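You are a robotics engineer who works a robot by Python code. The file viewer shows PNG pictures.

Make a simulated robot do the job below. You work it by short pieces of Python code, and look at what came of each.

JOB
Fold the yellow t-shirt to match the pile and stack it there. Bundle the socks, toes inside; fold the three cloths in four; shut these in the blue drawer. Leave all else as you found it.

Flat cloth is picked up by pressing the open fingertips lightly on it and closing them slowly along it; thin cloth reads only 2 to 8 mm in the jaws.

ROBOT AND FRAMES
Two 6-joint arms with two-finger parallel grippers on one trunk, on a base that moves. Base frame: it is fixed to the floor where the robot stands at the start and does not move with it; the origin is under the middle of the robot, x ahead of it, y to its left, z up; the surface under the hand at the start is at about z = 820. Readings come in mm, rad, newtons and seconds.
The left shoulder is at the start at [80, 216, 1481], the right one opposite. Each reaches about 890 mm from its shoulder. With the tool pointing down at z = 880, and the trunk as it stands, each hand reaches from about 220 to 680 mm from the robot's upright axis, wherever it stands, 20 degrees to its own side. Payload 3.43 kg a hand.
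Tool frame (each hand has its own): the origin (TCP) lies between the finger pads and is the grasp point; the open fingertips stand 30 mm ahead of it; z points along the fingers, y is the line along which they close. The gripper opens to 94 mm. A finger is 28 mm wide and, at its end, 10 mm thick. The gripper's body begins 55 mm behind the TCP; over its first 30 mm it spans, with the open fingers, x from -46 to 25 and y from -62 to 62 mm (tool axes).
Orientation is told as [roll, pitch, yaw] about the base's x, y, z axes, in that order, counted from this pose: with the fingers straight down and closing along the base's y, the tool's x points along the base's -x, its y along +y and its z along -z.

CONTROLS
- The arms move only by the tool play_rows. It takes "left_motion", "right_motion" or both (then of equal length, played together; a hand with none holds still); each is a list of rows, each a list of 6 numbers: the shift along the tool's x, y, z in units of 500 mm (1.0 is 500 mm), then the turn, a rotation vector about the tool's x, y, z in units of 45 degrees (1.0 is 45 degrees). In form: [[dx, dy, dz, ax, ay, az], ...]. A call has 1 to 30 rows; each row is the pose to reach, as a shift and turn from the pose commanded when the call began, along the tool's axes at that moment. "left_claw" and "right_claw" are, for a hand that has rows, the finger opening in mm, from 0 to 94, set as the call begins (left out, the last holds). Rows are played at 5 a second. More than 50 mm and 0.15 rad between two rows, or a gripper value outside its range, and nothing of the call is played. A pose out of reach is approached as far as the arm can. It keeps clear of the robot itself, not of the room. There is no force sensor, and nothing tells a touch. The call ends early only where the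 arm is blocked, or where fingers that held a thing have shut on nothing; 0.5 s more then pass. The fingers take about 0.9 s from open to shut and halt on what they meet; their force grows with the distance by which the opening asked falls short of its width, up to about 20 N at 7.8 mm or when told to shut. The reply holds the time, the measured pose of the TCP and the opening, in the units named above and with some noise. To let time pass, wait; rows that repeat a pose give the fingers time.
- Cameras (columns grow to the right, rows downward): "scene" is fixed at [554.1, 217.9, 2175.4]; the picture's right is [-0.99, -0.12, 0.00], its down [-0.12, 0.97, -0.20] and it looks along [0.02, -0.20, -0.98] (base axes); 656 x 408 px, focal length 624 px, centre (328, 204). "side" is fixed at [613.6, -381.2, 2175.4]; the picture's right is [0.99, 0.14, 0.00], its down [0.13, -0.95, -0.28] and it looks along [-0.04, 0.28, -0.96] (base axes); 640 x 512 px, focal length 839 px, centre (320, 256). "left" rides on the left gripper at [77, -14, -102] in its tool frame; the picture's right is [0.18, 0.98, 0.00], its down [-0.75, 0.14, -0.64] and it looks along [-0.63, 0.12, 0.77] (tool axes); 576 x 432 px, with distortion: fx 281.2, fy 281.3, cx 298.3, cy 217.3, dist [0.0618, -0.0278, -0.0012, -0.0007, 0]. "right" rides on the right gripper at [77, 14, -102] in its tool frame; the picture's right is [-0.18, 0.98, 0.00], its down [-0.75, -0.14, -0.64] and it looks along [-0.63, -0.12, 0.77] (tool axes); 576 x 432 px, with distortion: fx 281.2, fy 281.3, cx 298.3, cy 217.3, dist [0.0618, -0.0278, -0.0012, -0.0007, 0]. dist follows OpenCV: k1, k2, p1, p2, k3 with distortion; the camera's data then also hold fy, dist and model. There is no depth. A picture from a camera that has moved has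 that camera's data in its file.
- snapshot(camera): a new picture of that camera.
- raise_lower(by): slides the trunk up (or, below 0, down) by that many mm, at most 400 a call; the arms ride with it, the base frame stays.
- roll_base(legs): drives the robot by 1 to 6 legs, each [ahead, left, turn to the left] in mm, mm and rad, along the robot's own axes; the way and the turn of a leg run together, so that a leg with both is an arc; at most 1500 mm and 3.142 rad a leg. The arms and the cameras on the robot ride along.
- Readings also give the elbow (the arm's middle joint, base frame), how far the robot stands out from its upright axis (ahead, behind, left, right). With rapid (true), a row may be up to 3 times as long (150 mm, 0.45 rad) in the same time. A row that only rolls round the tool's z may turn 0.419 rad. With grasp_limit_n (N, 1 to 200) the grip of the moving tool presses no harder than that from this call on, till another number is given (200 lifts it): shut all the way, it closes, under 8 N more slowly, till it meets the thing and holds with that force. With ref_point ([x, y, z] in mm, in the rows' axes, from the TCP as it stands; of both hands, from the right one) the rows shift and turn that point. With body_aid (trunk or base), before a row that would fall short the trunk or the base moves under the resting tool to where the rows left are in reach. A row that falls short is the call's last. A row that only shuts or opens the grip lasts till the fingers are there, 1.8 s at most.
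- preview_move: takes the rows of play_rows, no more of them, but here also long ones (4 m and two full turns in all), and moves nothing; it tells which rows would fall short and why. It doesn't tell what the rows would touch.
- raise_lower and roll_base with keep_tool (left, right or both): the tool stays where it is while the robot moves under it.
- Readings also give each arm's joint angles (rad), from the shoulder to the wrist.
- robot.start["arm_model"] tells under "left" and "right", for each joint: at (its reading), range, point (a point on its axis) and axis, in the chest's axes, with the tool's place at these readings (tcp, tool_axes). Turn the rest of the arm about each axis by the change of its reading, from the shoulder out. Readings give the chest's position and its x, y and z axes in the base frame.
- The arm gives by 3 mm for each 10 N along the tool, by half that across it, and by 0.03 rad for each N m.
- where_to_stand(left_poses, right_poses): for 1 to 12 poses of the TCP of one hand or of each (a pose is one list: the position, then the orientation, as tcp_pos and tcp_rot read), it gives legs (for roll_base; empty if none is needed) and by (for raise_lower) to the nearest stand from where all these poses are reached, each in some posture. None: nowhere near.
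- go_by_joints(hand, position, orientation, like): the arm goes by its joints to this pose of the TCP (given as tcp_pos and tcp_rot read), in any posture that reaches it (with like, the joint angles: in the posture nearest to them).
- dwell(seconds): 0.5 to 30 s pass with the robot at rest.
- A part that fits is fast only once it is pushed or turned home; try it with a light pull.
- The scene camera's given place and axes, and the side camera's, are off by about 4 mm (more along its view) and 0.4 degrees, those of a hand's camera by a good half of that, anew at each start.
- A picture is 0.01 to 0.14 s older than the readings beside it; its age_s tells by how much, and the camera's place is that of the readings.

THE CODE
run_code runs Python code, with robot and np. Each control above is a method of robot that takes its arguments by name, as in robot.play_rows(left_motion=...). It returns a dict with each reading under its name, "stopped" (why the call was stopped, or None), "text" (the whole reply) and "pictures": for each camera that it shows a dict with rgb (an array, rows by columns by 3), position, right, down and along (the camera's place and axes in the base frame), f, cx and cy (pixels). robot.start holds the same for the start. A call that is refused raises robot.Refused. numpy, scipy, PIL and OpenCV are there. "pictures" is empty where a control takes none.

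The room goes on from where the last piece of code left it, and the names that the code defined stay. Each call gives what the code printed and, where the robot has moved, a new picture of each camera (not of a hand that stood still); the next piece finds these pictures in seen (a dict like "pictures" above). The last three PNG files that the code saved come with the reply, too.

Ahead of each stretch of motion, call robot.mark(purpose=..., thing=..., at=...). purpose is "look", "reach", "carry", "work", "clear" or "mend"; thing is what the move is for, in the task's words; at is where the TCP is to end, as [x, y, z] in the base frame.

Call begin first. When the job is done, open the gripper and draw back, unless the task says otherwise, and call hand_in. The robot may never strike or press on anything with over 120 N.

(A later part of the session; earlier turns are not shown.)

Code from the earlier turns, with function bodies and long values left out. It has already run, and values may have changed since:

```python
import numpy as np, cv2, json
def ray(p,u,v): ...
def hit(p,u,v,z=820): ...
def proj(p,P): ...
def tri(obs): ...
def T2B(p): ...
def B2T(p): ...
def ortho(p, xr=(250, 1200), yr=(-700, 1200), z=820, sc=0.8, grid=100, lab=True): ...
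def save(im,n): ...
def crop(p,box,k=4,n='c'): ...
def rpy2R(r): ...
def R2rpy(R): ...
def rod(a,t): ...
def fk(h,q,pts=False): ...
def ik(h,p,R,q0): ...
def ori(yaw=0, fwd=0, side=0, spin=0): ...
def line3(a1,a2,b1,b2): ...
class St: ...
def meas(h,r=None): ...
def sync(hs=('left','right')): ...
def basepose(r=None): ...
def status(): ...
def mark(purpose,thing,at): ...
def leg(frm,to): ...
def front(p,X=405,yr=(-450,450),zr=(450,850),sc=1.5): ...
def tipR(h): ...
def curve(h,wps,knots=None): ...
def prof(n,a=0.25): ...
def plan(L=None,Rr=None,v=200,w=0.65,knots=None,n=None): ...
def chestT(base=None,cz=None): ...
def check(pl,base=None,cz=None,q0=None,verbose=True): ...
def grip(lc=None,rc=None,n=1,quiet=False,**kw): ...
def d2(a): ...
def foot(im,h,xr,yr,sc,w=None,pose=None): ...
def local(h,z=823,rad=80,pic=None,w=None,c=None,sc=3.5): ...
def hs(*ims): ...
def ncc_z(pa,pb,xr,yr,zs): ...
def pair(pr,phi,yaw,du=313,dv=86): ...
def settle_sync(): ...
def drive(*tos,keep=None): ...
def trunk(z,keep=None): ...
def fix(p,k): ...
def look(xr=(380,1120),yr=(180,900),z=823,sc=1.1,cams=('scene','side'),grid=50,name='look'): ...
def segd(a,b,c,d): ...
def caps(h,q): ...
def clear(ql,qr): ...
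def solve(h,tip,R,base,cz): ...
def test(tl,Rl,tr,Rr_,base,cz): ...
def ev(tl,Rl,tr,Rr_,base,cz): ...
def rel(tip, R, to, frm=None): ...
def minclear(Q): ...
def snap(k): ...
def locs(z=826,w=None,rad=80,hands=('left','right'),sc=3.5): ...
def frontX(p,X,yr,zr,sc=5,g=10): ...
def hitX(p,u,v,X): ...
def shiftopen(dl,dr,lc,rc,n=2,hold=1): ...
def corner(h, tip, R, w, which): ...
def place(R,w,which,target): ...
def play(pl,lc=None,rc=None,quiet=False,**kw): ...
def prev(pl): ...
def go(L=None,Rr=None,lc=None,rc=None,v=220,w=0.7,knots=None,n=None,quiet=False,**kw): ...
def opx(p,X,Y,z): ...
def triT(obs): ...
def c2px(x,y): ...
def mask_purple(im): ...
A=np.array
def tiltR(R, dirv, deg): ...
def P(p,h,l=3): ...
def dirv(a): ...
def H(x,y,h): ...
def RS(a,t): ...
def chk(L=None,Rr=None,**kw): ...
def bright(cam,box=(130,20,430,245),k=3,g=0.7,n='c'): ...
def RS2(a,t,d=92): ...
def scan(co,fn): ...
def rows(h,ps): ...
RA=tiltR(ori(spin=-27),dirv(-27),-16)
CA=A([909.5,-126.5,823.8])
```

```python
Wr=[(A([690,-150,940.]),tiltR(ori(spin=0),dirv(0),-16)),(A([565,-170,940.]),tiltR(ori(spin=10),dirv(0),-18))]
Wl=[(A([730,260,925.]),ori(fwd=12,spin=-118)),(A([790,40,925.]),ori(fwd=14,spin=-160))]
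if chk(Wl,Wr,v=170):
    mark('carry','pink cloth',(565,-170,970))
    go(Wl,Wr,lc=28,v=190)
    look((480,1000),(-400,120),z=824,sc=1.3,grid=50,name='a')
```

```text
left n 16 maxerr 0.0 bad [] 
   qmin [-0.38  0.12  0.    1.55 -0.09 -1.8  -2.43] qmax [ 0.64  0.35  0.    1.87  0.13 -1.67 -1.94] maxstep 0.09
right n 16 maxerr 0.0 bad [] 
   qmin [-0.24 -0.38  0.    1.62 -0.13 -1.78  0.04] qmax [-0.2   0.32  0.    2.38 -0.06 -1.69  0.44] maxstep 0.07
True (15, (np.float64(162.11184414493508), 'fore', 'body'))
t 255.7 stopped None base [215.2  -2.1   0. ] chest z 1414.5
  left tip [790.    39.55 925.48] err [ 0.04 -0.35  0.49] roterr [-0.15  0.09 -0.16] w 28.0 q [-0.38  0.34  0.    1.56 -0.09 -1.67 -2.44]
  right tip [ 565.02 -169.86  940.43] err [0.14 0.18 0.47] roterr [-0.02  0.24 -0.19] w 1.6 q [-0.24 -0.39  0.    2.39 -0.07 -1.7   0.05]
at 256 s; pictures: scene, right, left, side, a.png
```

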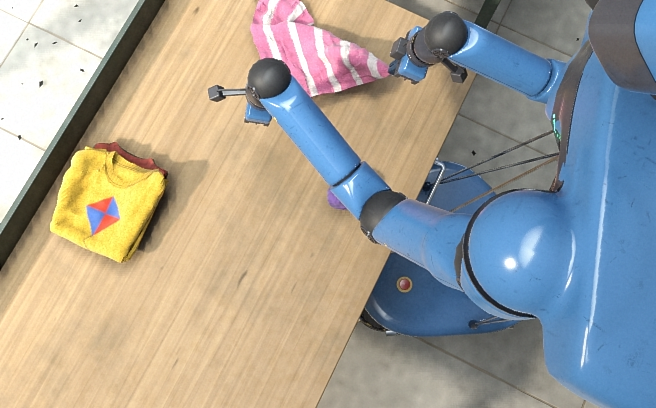

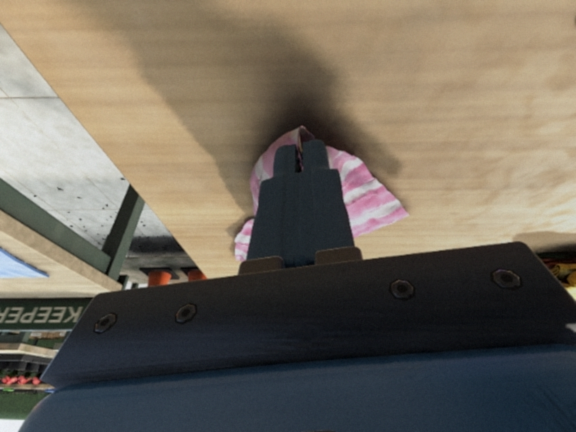

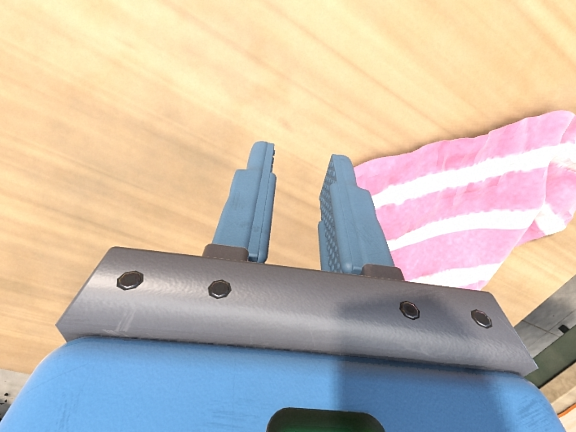

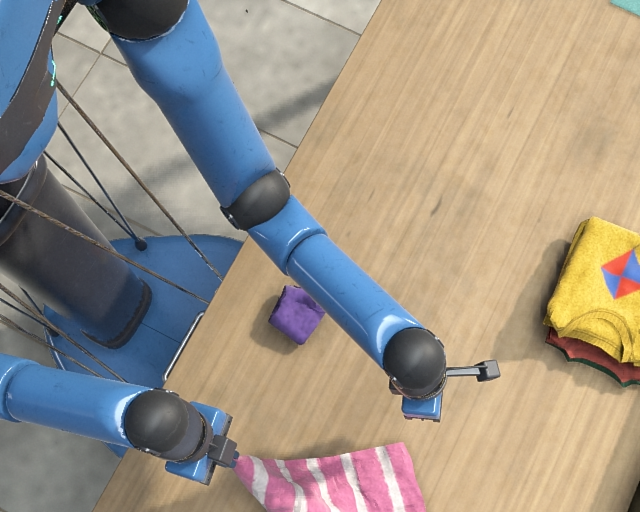

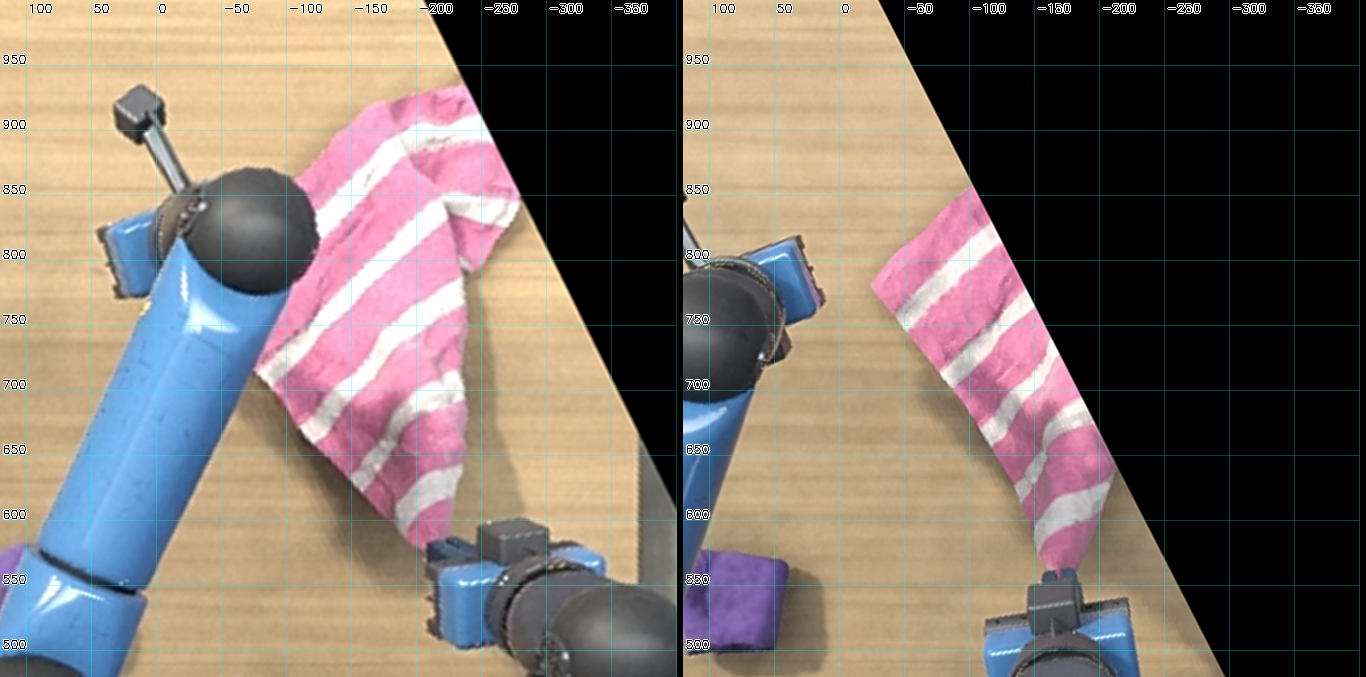

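```python
RBp=ori(spin=-138)
CBp=A([780.5,-52,820.0])
mark('reach','pink cloth (second corner)',CBp+A([0,0,30]))
go(L=[(CBp+A([0,8,62]),ori(spin=-143,fwd=3)),(CBp+A([0,0,35]),RBp)],v=130)
locs(z=822,rad=70,hands=('left',),sc=5)
```

```text
t 257.5 stopped None base [215.2  -2.1   0. ] chest z 1414.6
  left tip [781.12 -52.74 854.7 ] err [ 0.71 -0.66 -0.3 ] roterr [-0.15  0.17  0.08] w 28.0 q [-0.5   0.61  0.    0.93  0.   -1.54 -1.9 ]
  right tip [ 565.15 -169.93  940.43] err [0.27 0.12 0.47] roterr [-0.02  0.24 -0.19] w 1.6 q [-0.24 -0.39  0.    2.39 -0.07 -1.7   0.05]
at 257 s; pictures: scene, left, side, loc.png
```

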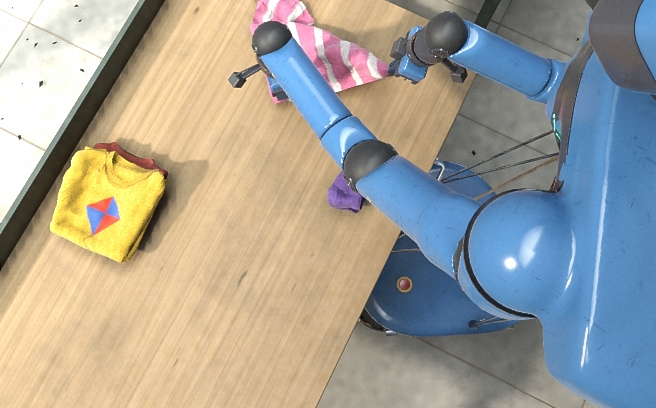

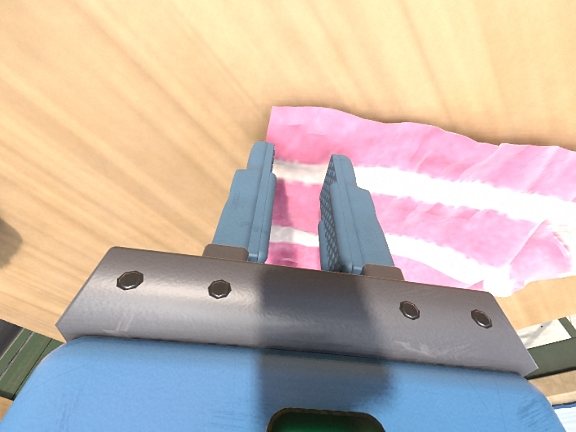

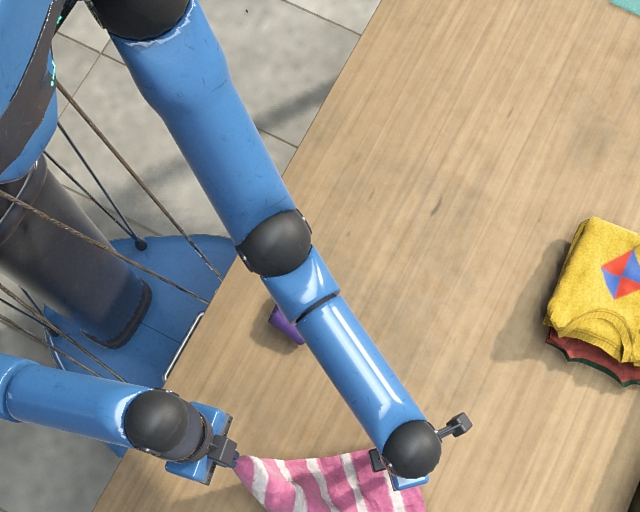

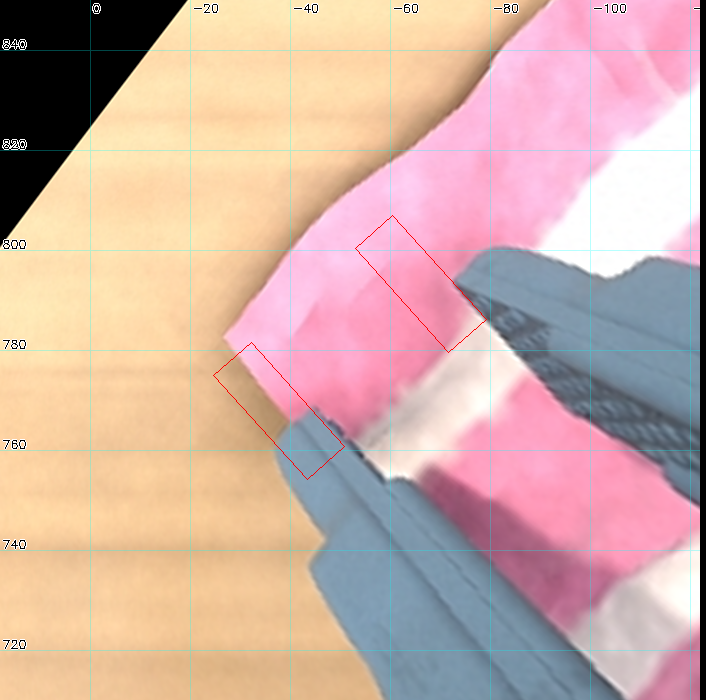

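```python
CBp=A([785,-54.2,819.9])
go(L=[(CBp+A([0,0,14]),RBp),(CBp,RBp)],v=60)
bright('left',box=(180,30,440,250),k=3,g=1.3,n='c0')
grip(0,None,grasp_limit_n=7)
bright('left',box=(180,30,440,250),k=3,g=1.3)
```

```text
t 258.7 stopped None base [215.2  -2.1   0. ] chest z 1414.6
  left tip [785.15 -54.64 821.9 ] err [ 0.16 -0.36  2.  ] roterr [-0.16  0.01  0.08] w 28.0 q [-0.5   0.66  0.    0.73  0.   -1.39 -1.91]
  right tip [ 564.8  -169.84  940.63] err [-0.08  0.21  0.67] roterr [-0.02  0.24 -0.19] w 1.6 q [-0.24 -0.39  0.    2.39 -0.07 -1.7   0.05]
t 260.9 stopped None base [215.2  -2.1   0. ] chest z 1414.5
  left tip [785.92 -54.92 821.9 ] err [ 0.8  -0.67  2.  ] roterr [-0.09 -0.24  0.02] w 12.8 q [-0.5   0.66  0.    0.73  0.   -1.38 -1.91]
  right tip [ 564.92 -169.9   940.53] err [0.04 0.15 0.57] roterr [-0.02  0.24 -0.19] w 1.6 q [-0.24 -0.39  0.    2.39 -0.07 -1.7   0.05]
at 261 s; pictures: scene, left, side, c0.png, c.png
```

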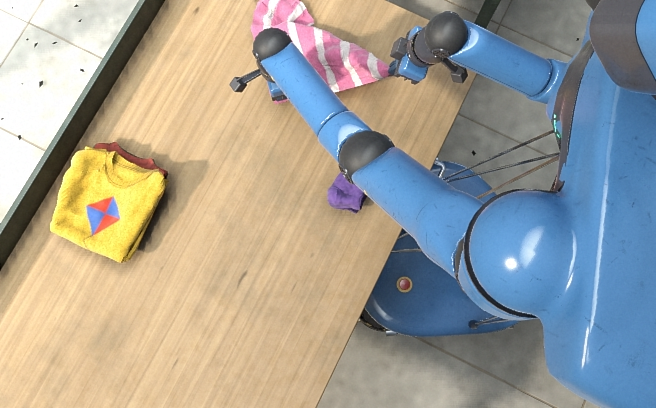

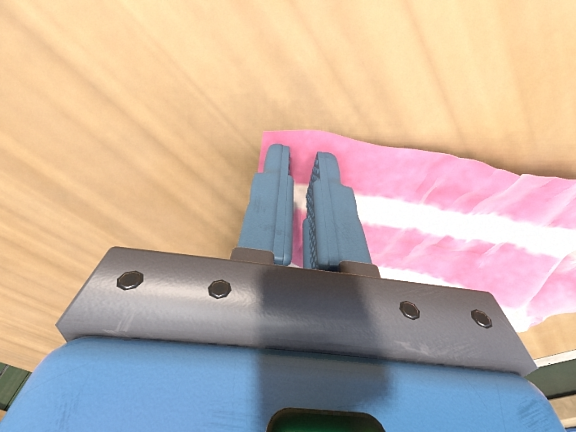

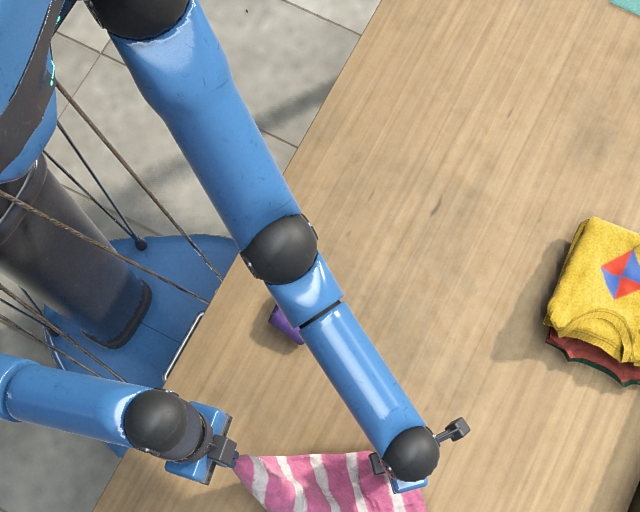

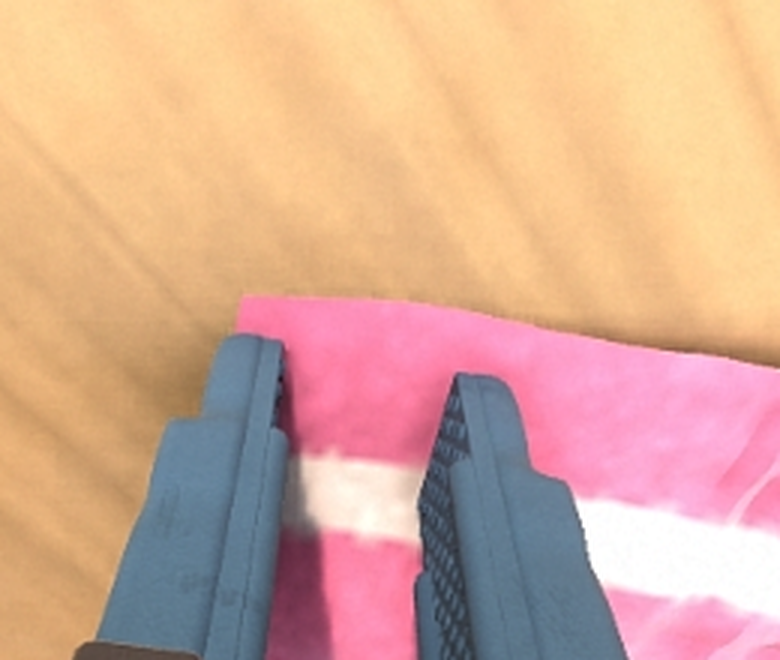

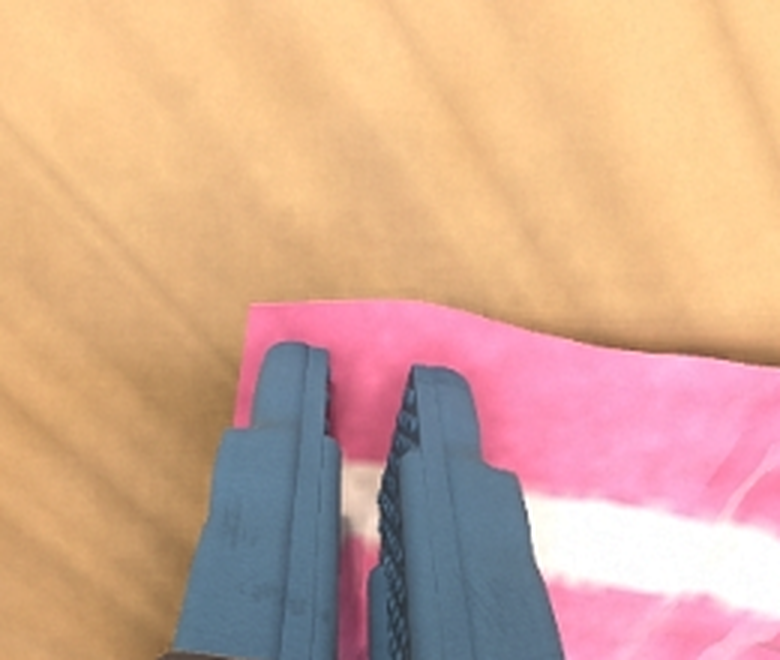

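```python
mark('mend','pink cloth (second corner)',CBp+A([6,-7,30]))
ep=dirv(-48)
CB2=CBp+ep*8.5
go(L=[(CBp+ep*3+A([0,0,8]),RBp),(CB2+A([0,0,8]),RBp)],lc=44,n=3,grasp_limit_n=200)
go(L=[(CB2+A([0,0,0.3]),RBp)],n=2)
bright('left',box=(180,30,440,250),k=3,g=1.3,n='c0')
grip(0,None,grasp_limit_n=7.5)
bright('left',box=(180,30,440,250),k=3,g=1.3)
```

```text
t 262.0 stopped None base [215.2  -2.1   0. ] chest z 1414.5
  left tip [790.9  -60.83 827.9 ] err [ 0.13 -0.22  0.  ] roterr [-0.17 -0.15  0.02] w 43.6 q [-0.51  0.69  0.    0.7   0.   -1.38 -1.9 ]
  right tip [ 565.31 -170.08  940.43] err [ 0.43 -0.04  0.47] roterr [-0.02  0.24 -0.19] w 1.6 q [-0.24 -0.39  0.    2.39 -0.07 -1.7   0.05]
t 262.7 stopped None base [215.2  -2.1   0. ] chest z 1414.6
  left tip [791.29 -60.88 821.8 ] err [ 0.48 -0.31  1.6 ] roterr [-0.09 -0.24  0.02] w 43.6 q [-0.51  0.7   0.    0.65  0.   -1.35 -1.9 ]
  right tip [ 564.92 -169.9   940.63] err [0.04 0.15 0.67] roterr [-0.02  0.24 -0.19] w 1.6 q [-0.24 -0.39  0.    2.39 -0.07 -1.7   0.05]
t 266.7 stopped None base [215.2  -2.1   0. ] chest z 1414.6
  left tip [790.87 -61.16 821.8 ] err [ 0.07 -0.66  1.6 ] roterr [ 0.03 -0.2   0.02] w 2.4 q [-0.51  0.7   0.    0.64 -0.   -1.35 -1.9 ]
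  right tip [ 564.8  -169.84  940.53] err [-0.08  0.21  0.57] roterr [-0.02  0.24 -0.19] w 1.6 q [-0.24 -0.39  0.    2.39 -0.07 -1.7   0.05]
at 267 s; pictures: scene, left, side, c0.png, c.png
```

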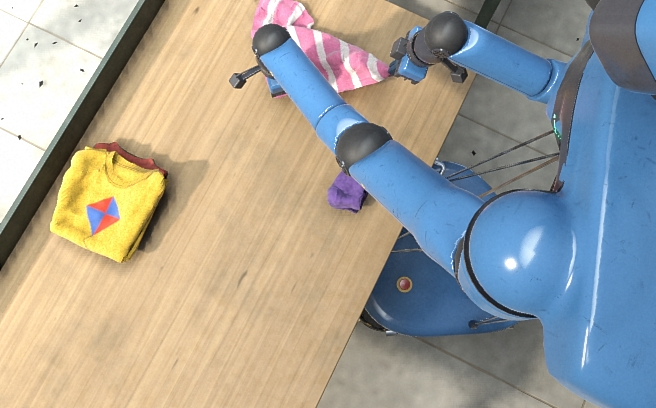

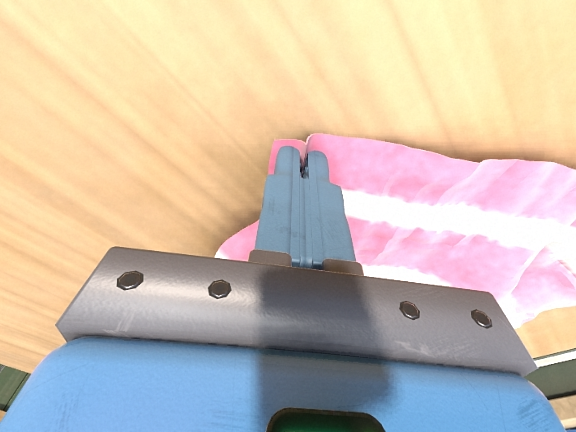

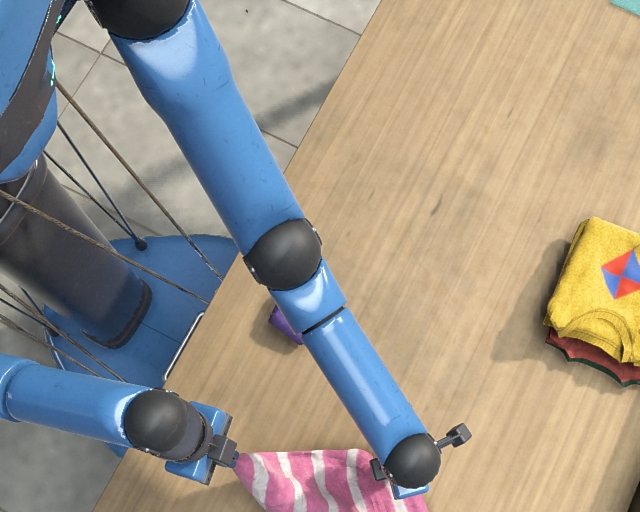

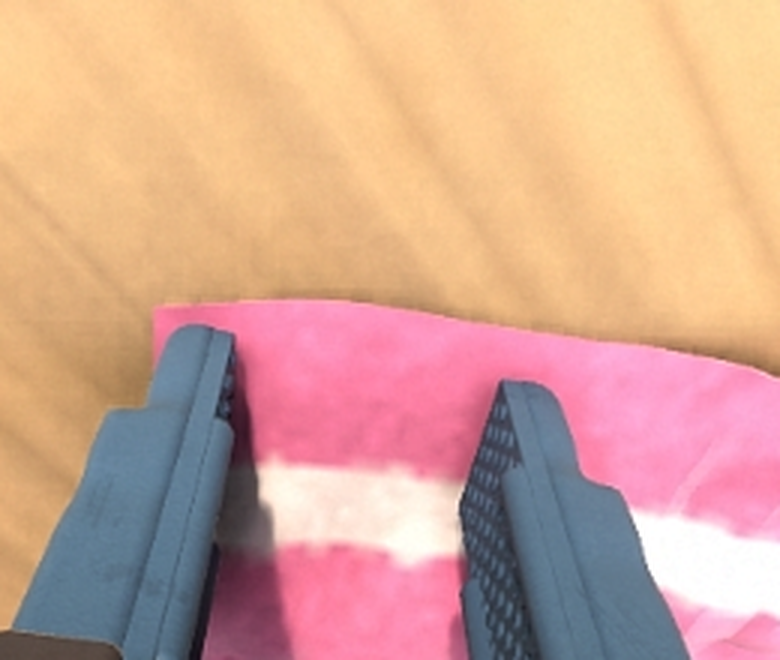

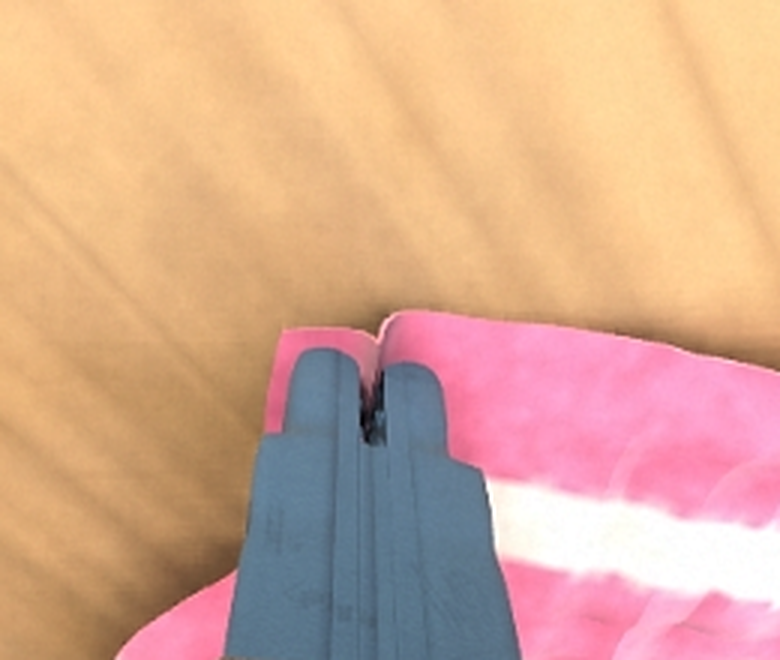

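```python
bp=basepose()
for X in (740,800,840):
  for z in (1140,):
    o=[]
    for f in (10,20,30,40,50):
        q,e=solve('left',A([X,135.,z]),ori(fwd=f,spin=-90),bp,1414); o.append((f,round(float(q[5]),2),round(float(q[3]),2),round(float(e),1)))
    print(X,z,o)
for X in (640,700,780,800):
  for z in (980,900,830):
    o=[]
    for f in (-20,-10,0,10,20):
        q,e=solve('left',A([X,135.,z]),ori(fwd=f,spin=-90),bp,1414); o.append((f,round(float(e),1)))
    print(X,z,o)
```

```text
740 1140 [(10, -2.01, 2.19, 75.9), (20, -2.01, 2.26, 47.1), (30, -2.01, 2.33, 17.6), (40, -1.92, 2.4, 0.0), (50, -1.66, 2.45, 0.0)]
800 1140 [(10, -2.01, 1.92, 59.8), (20, -2.01, 2.03, 32.3), (30, -2.01, 2.11, 3.6), (40, -1.84, 2.21, 0.0), (50, -1.61, 2.27, 0.0)]
840 1140 [(10, -2.01, 1.72, 44.9), (20, -2.01, 1.85, 18.9), (30, -1.96, 1.97, 0.0), (40, -1.78, 2.07, 0.0), (50, -1.56, 2.14, 0.0)]
640 980 [(-20, 88.3), (-10, 61.5), (0, 33.8), (10, 5.2), (20, 0.0)]
640 900 [(-20, 40.5), (-10, 15.6), (0, 0.0), (10, 0.0), (20, 0.0)]
640 830 [(-20, 0.0), (-10, 0.0), (0, 0.0), (10, 0.0), (20, 0.0)]
700 980 [(-20, 78.0), (-10, 53.5), (0, 27.2), (10, 0.0), (20, 0.0)]
700 900 [(-20, 25.6), (-10, 5.0), (0, 0.0), (10, 0.0), (20, 0.0)]
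700 830 [(-20, 0.0), (-10, 0.0), (0, 0.0), (10, 0.0), (20, 0.0)]
780 980 [(-20, 39.7), (-10, 28.5), (0, 7.2), (10, 0.0), (20, 0.0)]
780 900 [(-20, 0.0), (-10, 0.0), (0, 0.0), (10, 0.0), (20, 0.0)]
780 830 [(-20, 0.0), (-10, 0.0), (0, 0.0), (10, 0.0), (20, 0.0)]
800 980 [(-20, 24.2), (-10, 18.4), (0, 0.0), (10, 0.0), (20, 0.0)]
800 900 [(-20, 0.0), (-10, 0.0), (0, 0.0), (10, 0.0), (20, 0.0)]
800 830 [(-20, 6.8), (-10, 0.0), (0, 0.0), (10, 0.0), (20, 0.0)]
at 267 s; pictures: none, as the robot has not moved
```

```python
Wl=[(A([789,-52,880.]),ori(spin=-134,fwd=3)),(A([790,15,1000.]),ori(spin=-115,fwd=16)),(A([825,125,1140.]),ori(spin=-90,fwd=36))]
Wr=[(A([590,-172,975.]),ori(spin=22,fwd=20)),(A([690,-165,1055.]),ori(spin=55,fwd=28)),(A([825,-143,1140.]),ori(spin=90,fwd=36))]
pl=plan(Wl,Wr,v=170)
print([round(float(np.linalg.norm((a_[0]+30*a_[1][:,2])-(b_[0]+30*b_[1][:,2])))) for a_,b_ in zip(pl['left'],pl['right'])])
if chk(Wl,Wr,v=170):
    mark('work','pink cloth (spread it)',(810,125,1165))
    go(Wl,Wr,lc=0,rc=0,v=170,grasp_limit_n=200)
```

```text
[273, 263, 250, 236, 226, 220, 217, 218, 222, 230, 241, 253, 263, 268]
left n 14 maxerr 0.0 bad [] 
   qmin [-0.51  0.39  0.    0.71 -0.14 -1.89 -1.89] qmax [-0.22  0.68  0.    2.08 -0.   -1.39 -1.43] maxstep 0.18
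right n 14 maxerr 0.0 bad [] 
   qmin [-0.23 -0.37  0.    2.09 -0.12 -1.93 -1.45] qmax [-0.18  0.41  0.    2.43 -0.07 -1.71 -0.  ] maxstep 0.13
True (3, (np.float64(100.16847956834076), 'fore', 'body'))
t 269.9 stopped None base [215.2  -2.1   0. ] chest z 1414.5
  left tip [ 825.35  125.1  1139.81] err [ 0.38  0.1  -0.17] roterr [ 0.    0.08 -0.02] w 2.4 q [-0.22  0.42  0.    2.08 -0.14 -1.88 -1.43]
  right tip [ 825.44 -142.59 1140.96] err [0.4  0.58 0.93] roterr [-0.4 -0.1  0. ] w 1.6 q [-0.19  0.41  0.    2.1  -0.12 -1.89 -1.46]
at 270 s; pictures: scene, right, left, side
```

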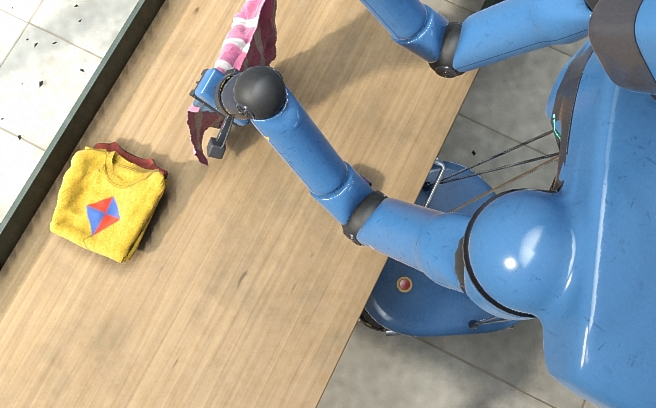

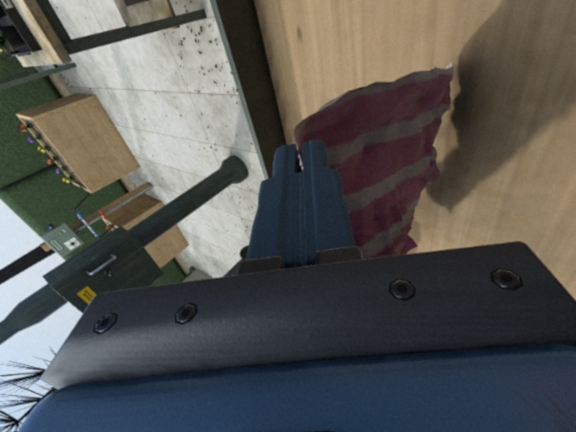

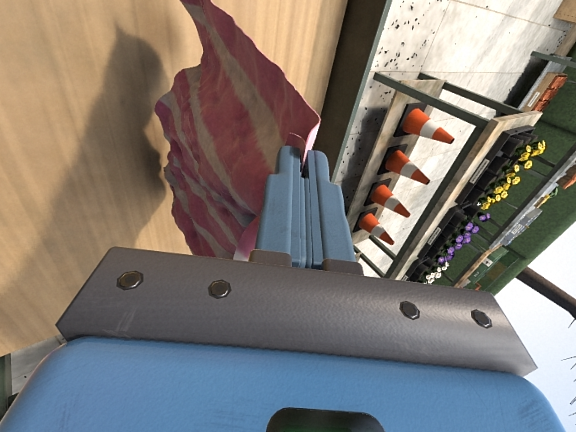

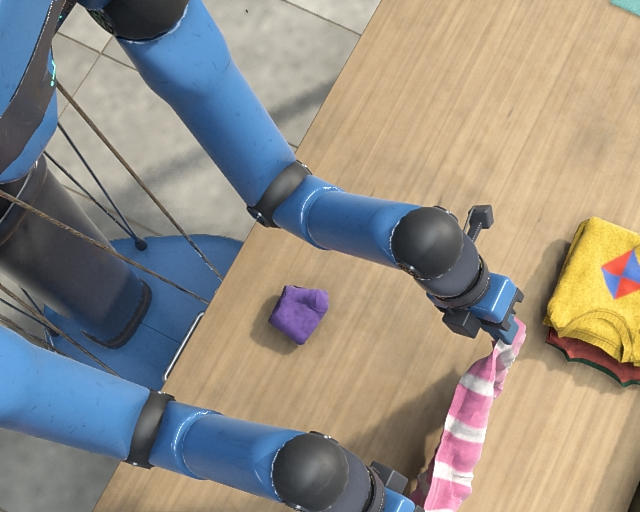

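```python
s_=snap('scene'); d_=snap('side'); l_=snap('left'); r_=snap('right')
def gam(p,g=0.6):
    q=dict(p); q['rgb']=np.clip((p['rgb']/255)**g*255,0,255).astype(np.uint8); return q
save(hs(gam(l_)['rgb'],gam(r_)['rgb']),'two')
crop(gam(s_,0.8),(170,0,330,180),5,'c')
crop(d_,(400,300,560,512),4,'d')
```

```text
at 272 s; pictures: two.png, c.png, d.png
```

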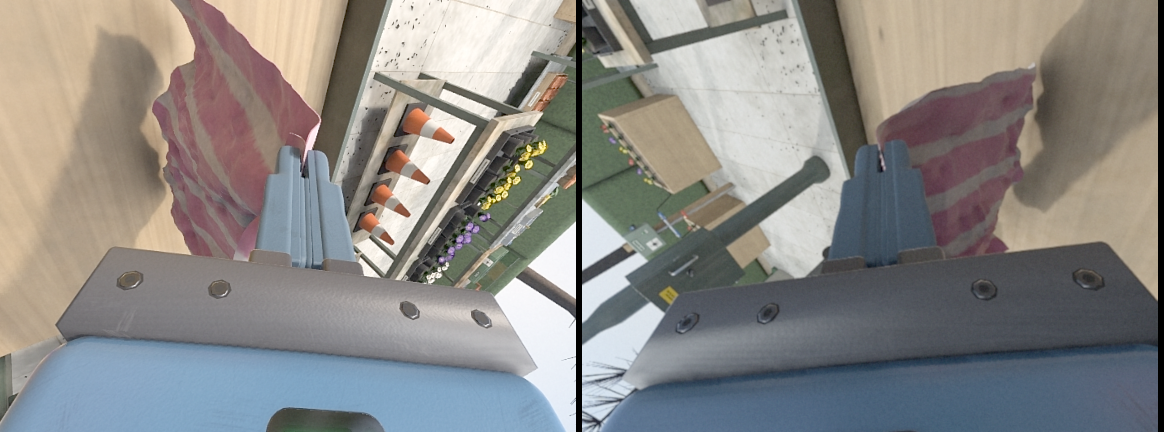

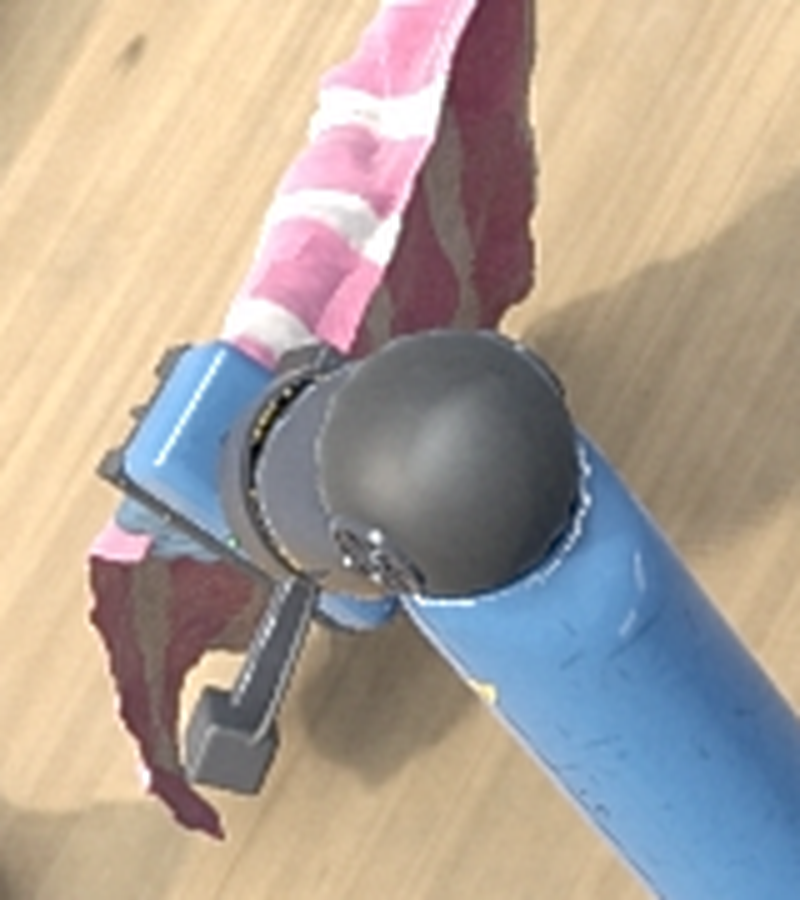

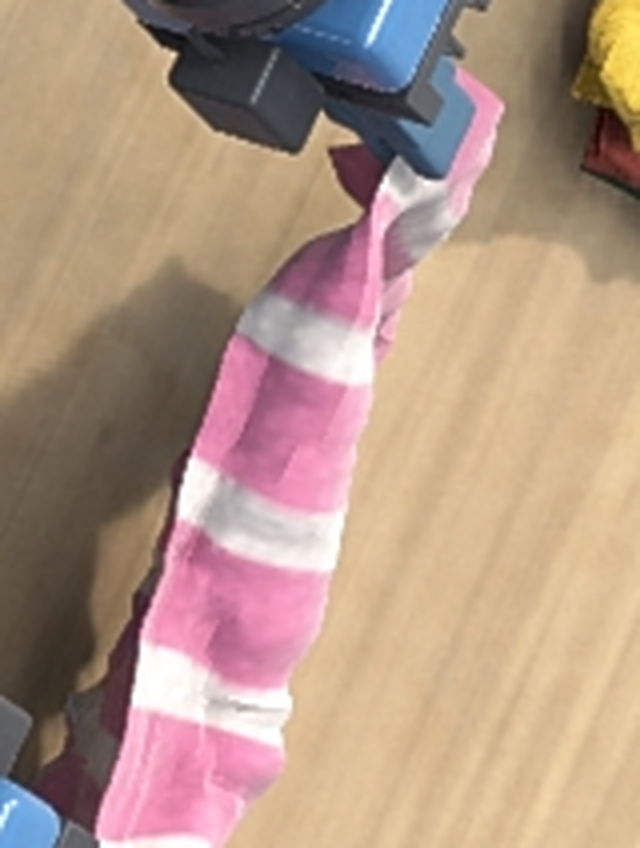

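```python
def both(pts,yc,half,spl=-90,spr=90):
    Wl=[];Wr=[]
    for k,(X,z,f) in enumerate(pts):
        y=yc[k] if hasattr(yc,'__len__') else yc
        hh=half[k] if hasattr(half,'__len__') else half
        Wl.append((A([X,y+hh,z],float),ori(fwd=f,spin=spl))); Wr.append((A([X,y-hh,z],float),ori(fwd=f,spin=spr)))
    return Wl,Wr
pts=[(865,1142,34),(880,1132,33),(850,1095,31),(700,965,16),(592,876,3),(578,842,-3)]
Wl,Wr=both(pts,[-100,-155,-160,-160,-160,-160],135.5)
if chk(Wl,Wr,v=150):
    mark('work','pink cloth (spread it)',(578,-25,872))
    go(Wl,Wr,v=150)
    look((450,950),(-400,120),z=822,sc=1.3,grid=50,name='a')
```

```text
left n 28 maxerr 0.0 bad [] 
   qmin [-0.69  0.05  0.    1.63 -0.25 -1.87 -1.42] qmax [-0.23  0.64  0.    2.06  0.03 -1.75 -0.88] maxstep 0.08
right n 28 maxerr 0.0 bad [] 
   qmin [-0.17 -0.15  0.    1.84 -0.11 -1.88 -1.83] qmax [ 0.27  0.54  0.    2.08  0.09 -1.81 -1.46] maxstep 0.06
True (24, (np.float64(167.84359749553607), 'wrist', 'fore'))
t 278.1 stopped None base [215.2  -2.1   0. ] chest z 1414.5
  left tip [578.28 -25.28 842.14] err [ 0.27 -0.77  0.14] roterr [ 0.   -0.02  0.09] w 2.4 q [-0.68  0.06  0.    1.69  0.03 -1.8  -0.88]
  right tip [ 577.33 -295.22  842.14] err [-0.62  0.15  0.14] roterr [ 0.23  0.09 -0.23] w 1.6 q [ 0.26 -0.14  0.    1.92 -0.01 -1.82 -1.83]
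at 278 s; pictures: scene, right, left, side, a.png
```

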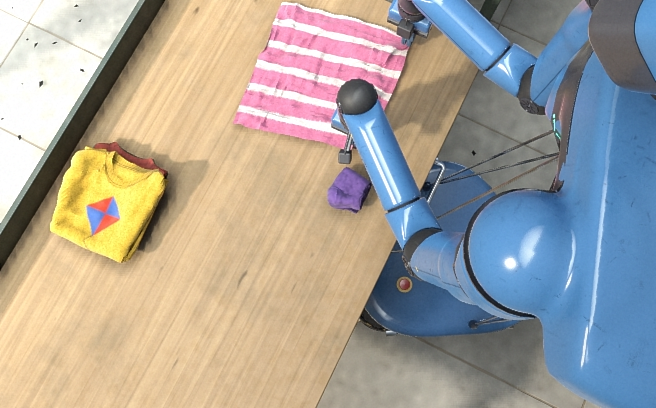

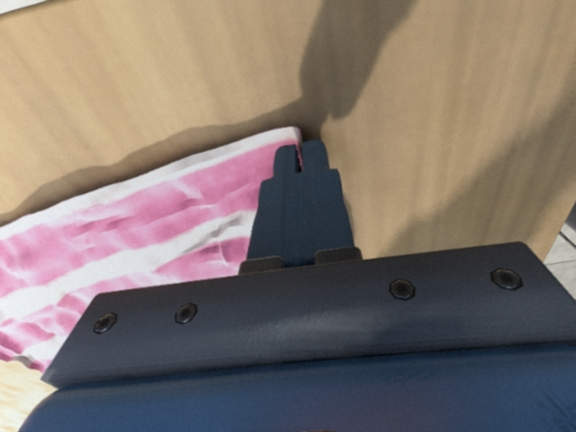

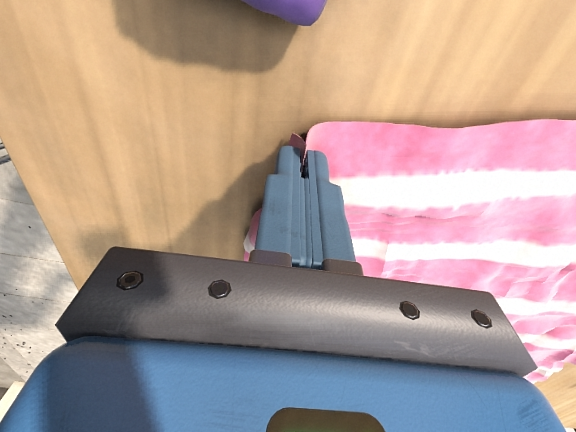

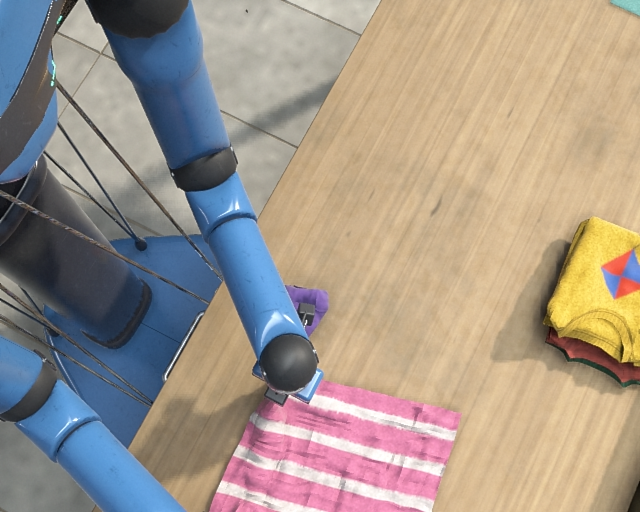

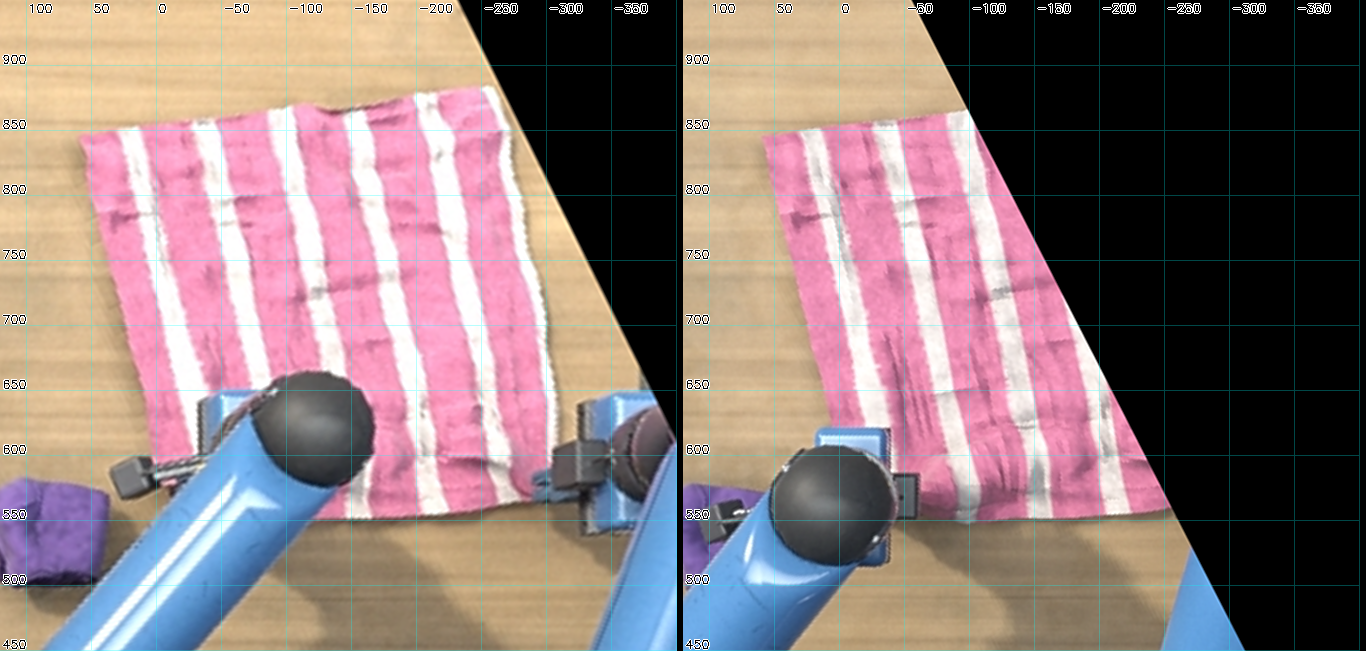

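```python
RLv=ori(spin=-90); RRv=ori(spin=90)
go([(A([577,-24.5,830.]),RLv),(A([574,-24.5,821.2]),RLv)],[(A([576,-296,830.]),RRv),(A([573,-296,821.6]),RRv)],v=50)
mark('clear','pink cloth',(560,-25,890))
pl=plan([(A([552,-24.5,821.2]),RLv)],[(A([558,-296,821.6]),RRv)],n=3)
play(pl,lc=46,rc=30)
l0=snap('left'); r0=snap('right')
save(hs(l0['rgb'],r0['rgb']),'two')
```

```text
t 279.3 stopped None base [215.2  -2.1   0. ] chest z 1414.8
  left tip [573.24 -23.73 822.  ] err [-0.76  0.83  0.8 ] roterr [-0.11 -0.    0.09] w 2.4 q [-0.71  0.02  0.    1.67  0.   -1.7  -0.86]
  right tip [ 575.62 -295.62  830.2 ] err [2.32 0.44 8.6 ] roterr [-0.12 -0.57 -0.23] w 1.6 q [ 0.28 -0.19  0.    1.92  0.   -1.72 -1.84]
t 280.5 stopped None base [215.2  -2.1   0. ] chest z 1414.5
  left tip [552.6  -24.86 822.1 ] err [ 0.54 -0.27  0.9 ] roterr [-0.17 -0.11  0.09] w 46.0 q [-0.75 -0.02  0.    1.73  0.   -1.7  -0.82]
  right tip [ 557.3  -295.77  822.2 ] err [-0.7   0.17  0.6 ] roterr [ 0.11 -0.   -0.23] w 29.6 q [ 0.29 -0.23  0.    1.93  0.   -1.7  -1.86]
at 281 s; pictures: scene, right, left, side, two.png
```

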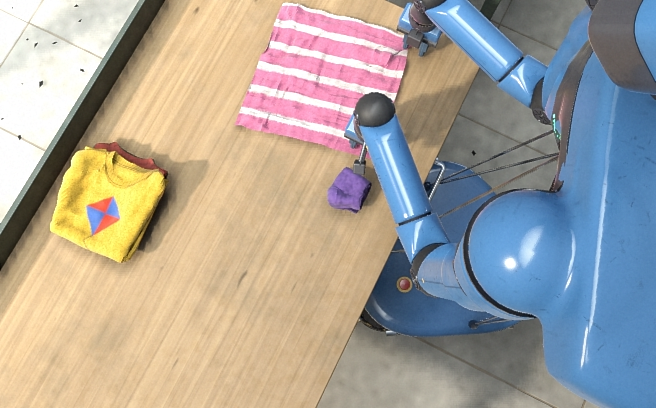

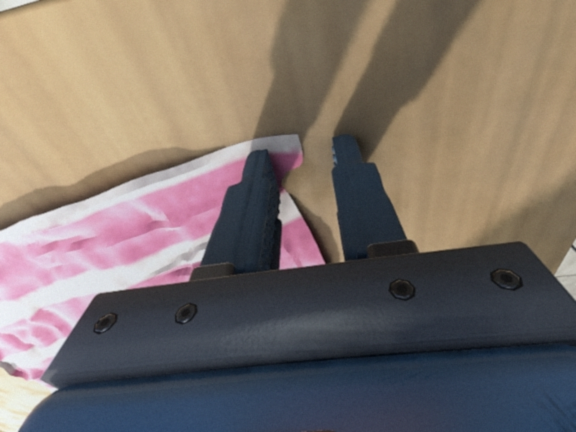

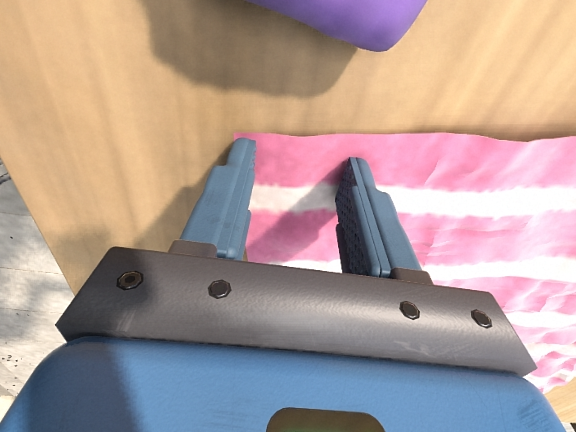

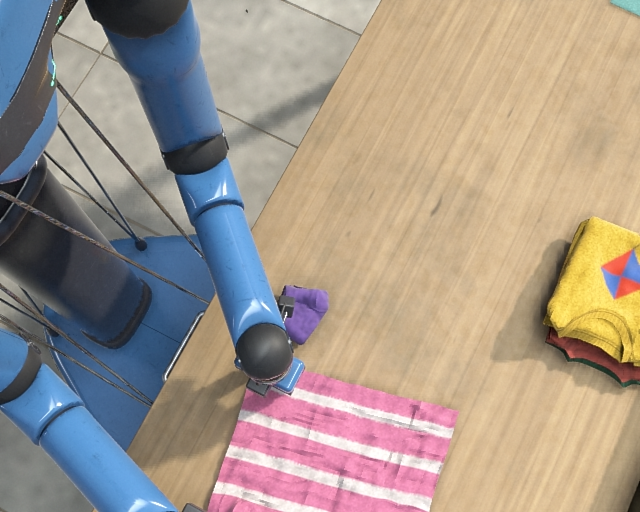

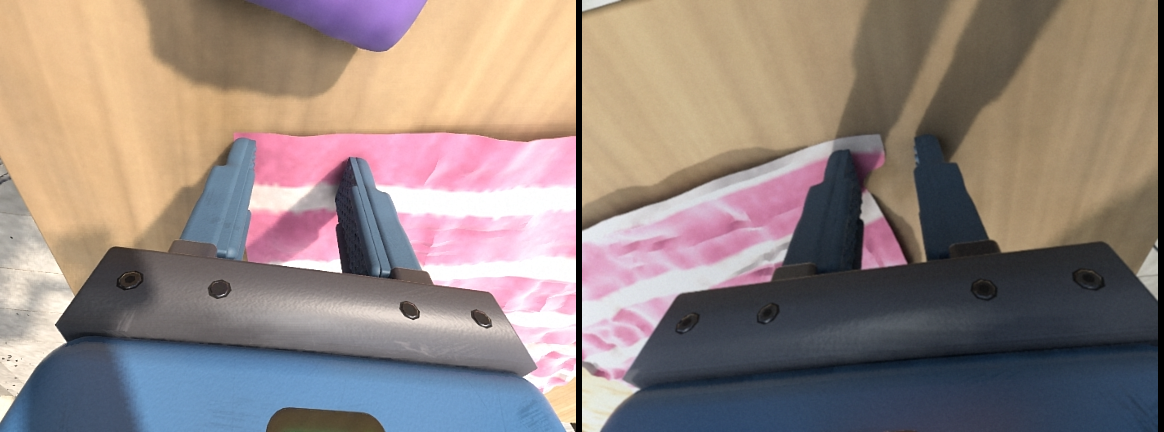

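```python
RLm=ori(spin=-83); RRm=ori(spin=97)
mark('reach','pink cloth (middle line)',(688,5,905))
go([(A([556,-24,850.]),RLv),(A([620,-10,878.]),ori(spin=-86)),(A([688,5,875.]),RLm)],[(A([561,-296,850.]),RRv),(A([640,-285,878.]),ori(spin=94)),(A([714,-270,875.]),RRm)],lc=46,rc=46,v=170)
look((480,930),(-380,120),z=822,sc=1.5,grid=50,name='a')
locs(z=822,rad=190,sc=1.7)
```

```text
t 282.6 stopped None base [215.2  -2.1   0. ] chest z 1414.5
  left tip [688.55   5.27 875.8 ] err [0.55 0.27 0.8 ] roterr [ 0.   0.  -0.2] w 46.0 q [-0.49  0.25  0.    1.55  0.   -1.81 -0.96]
  right tip [ 714.09 -270.06  875.5 ] err [ 0.09 -0.06  0.5 ] roterr [ 0.    0.   -0.12] w 45.6 q [ 0.13  0.19  0.    1.64  0.   -1.83 -1.82]
at 283 s; pictures: scene, right, left, side, a.png, loc.png
```

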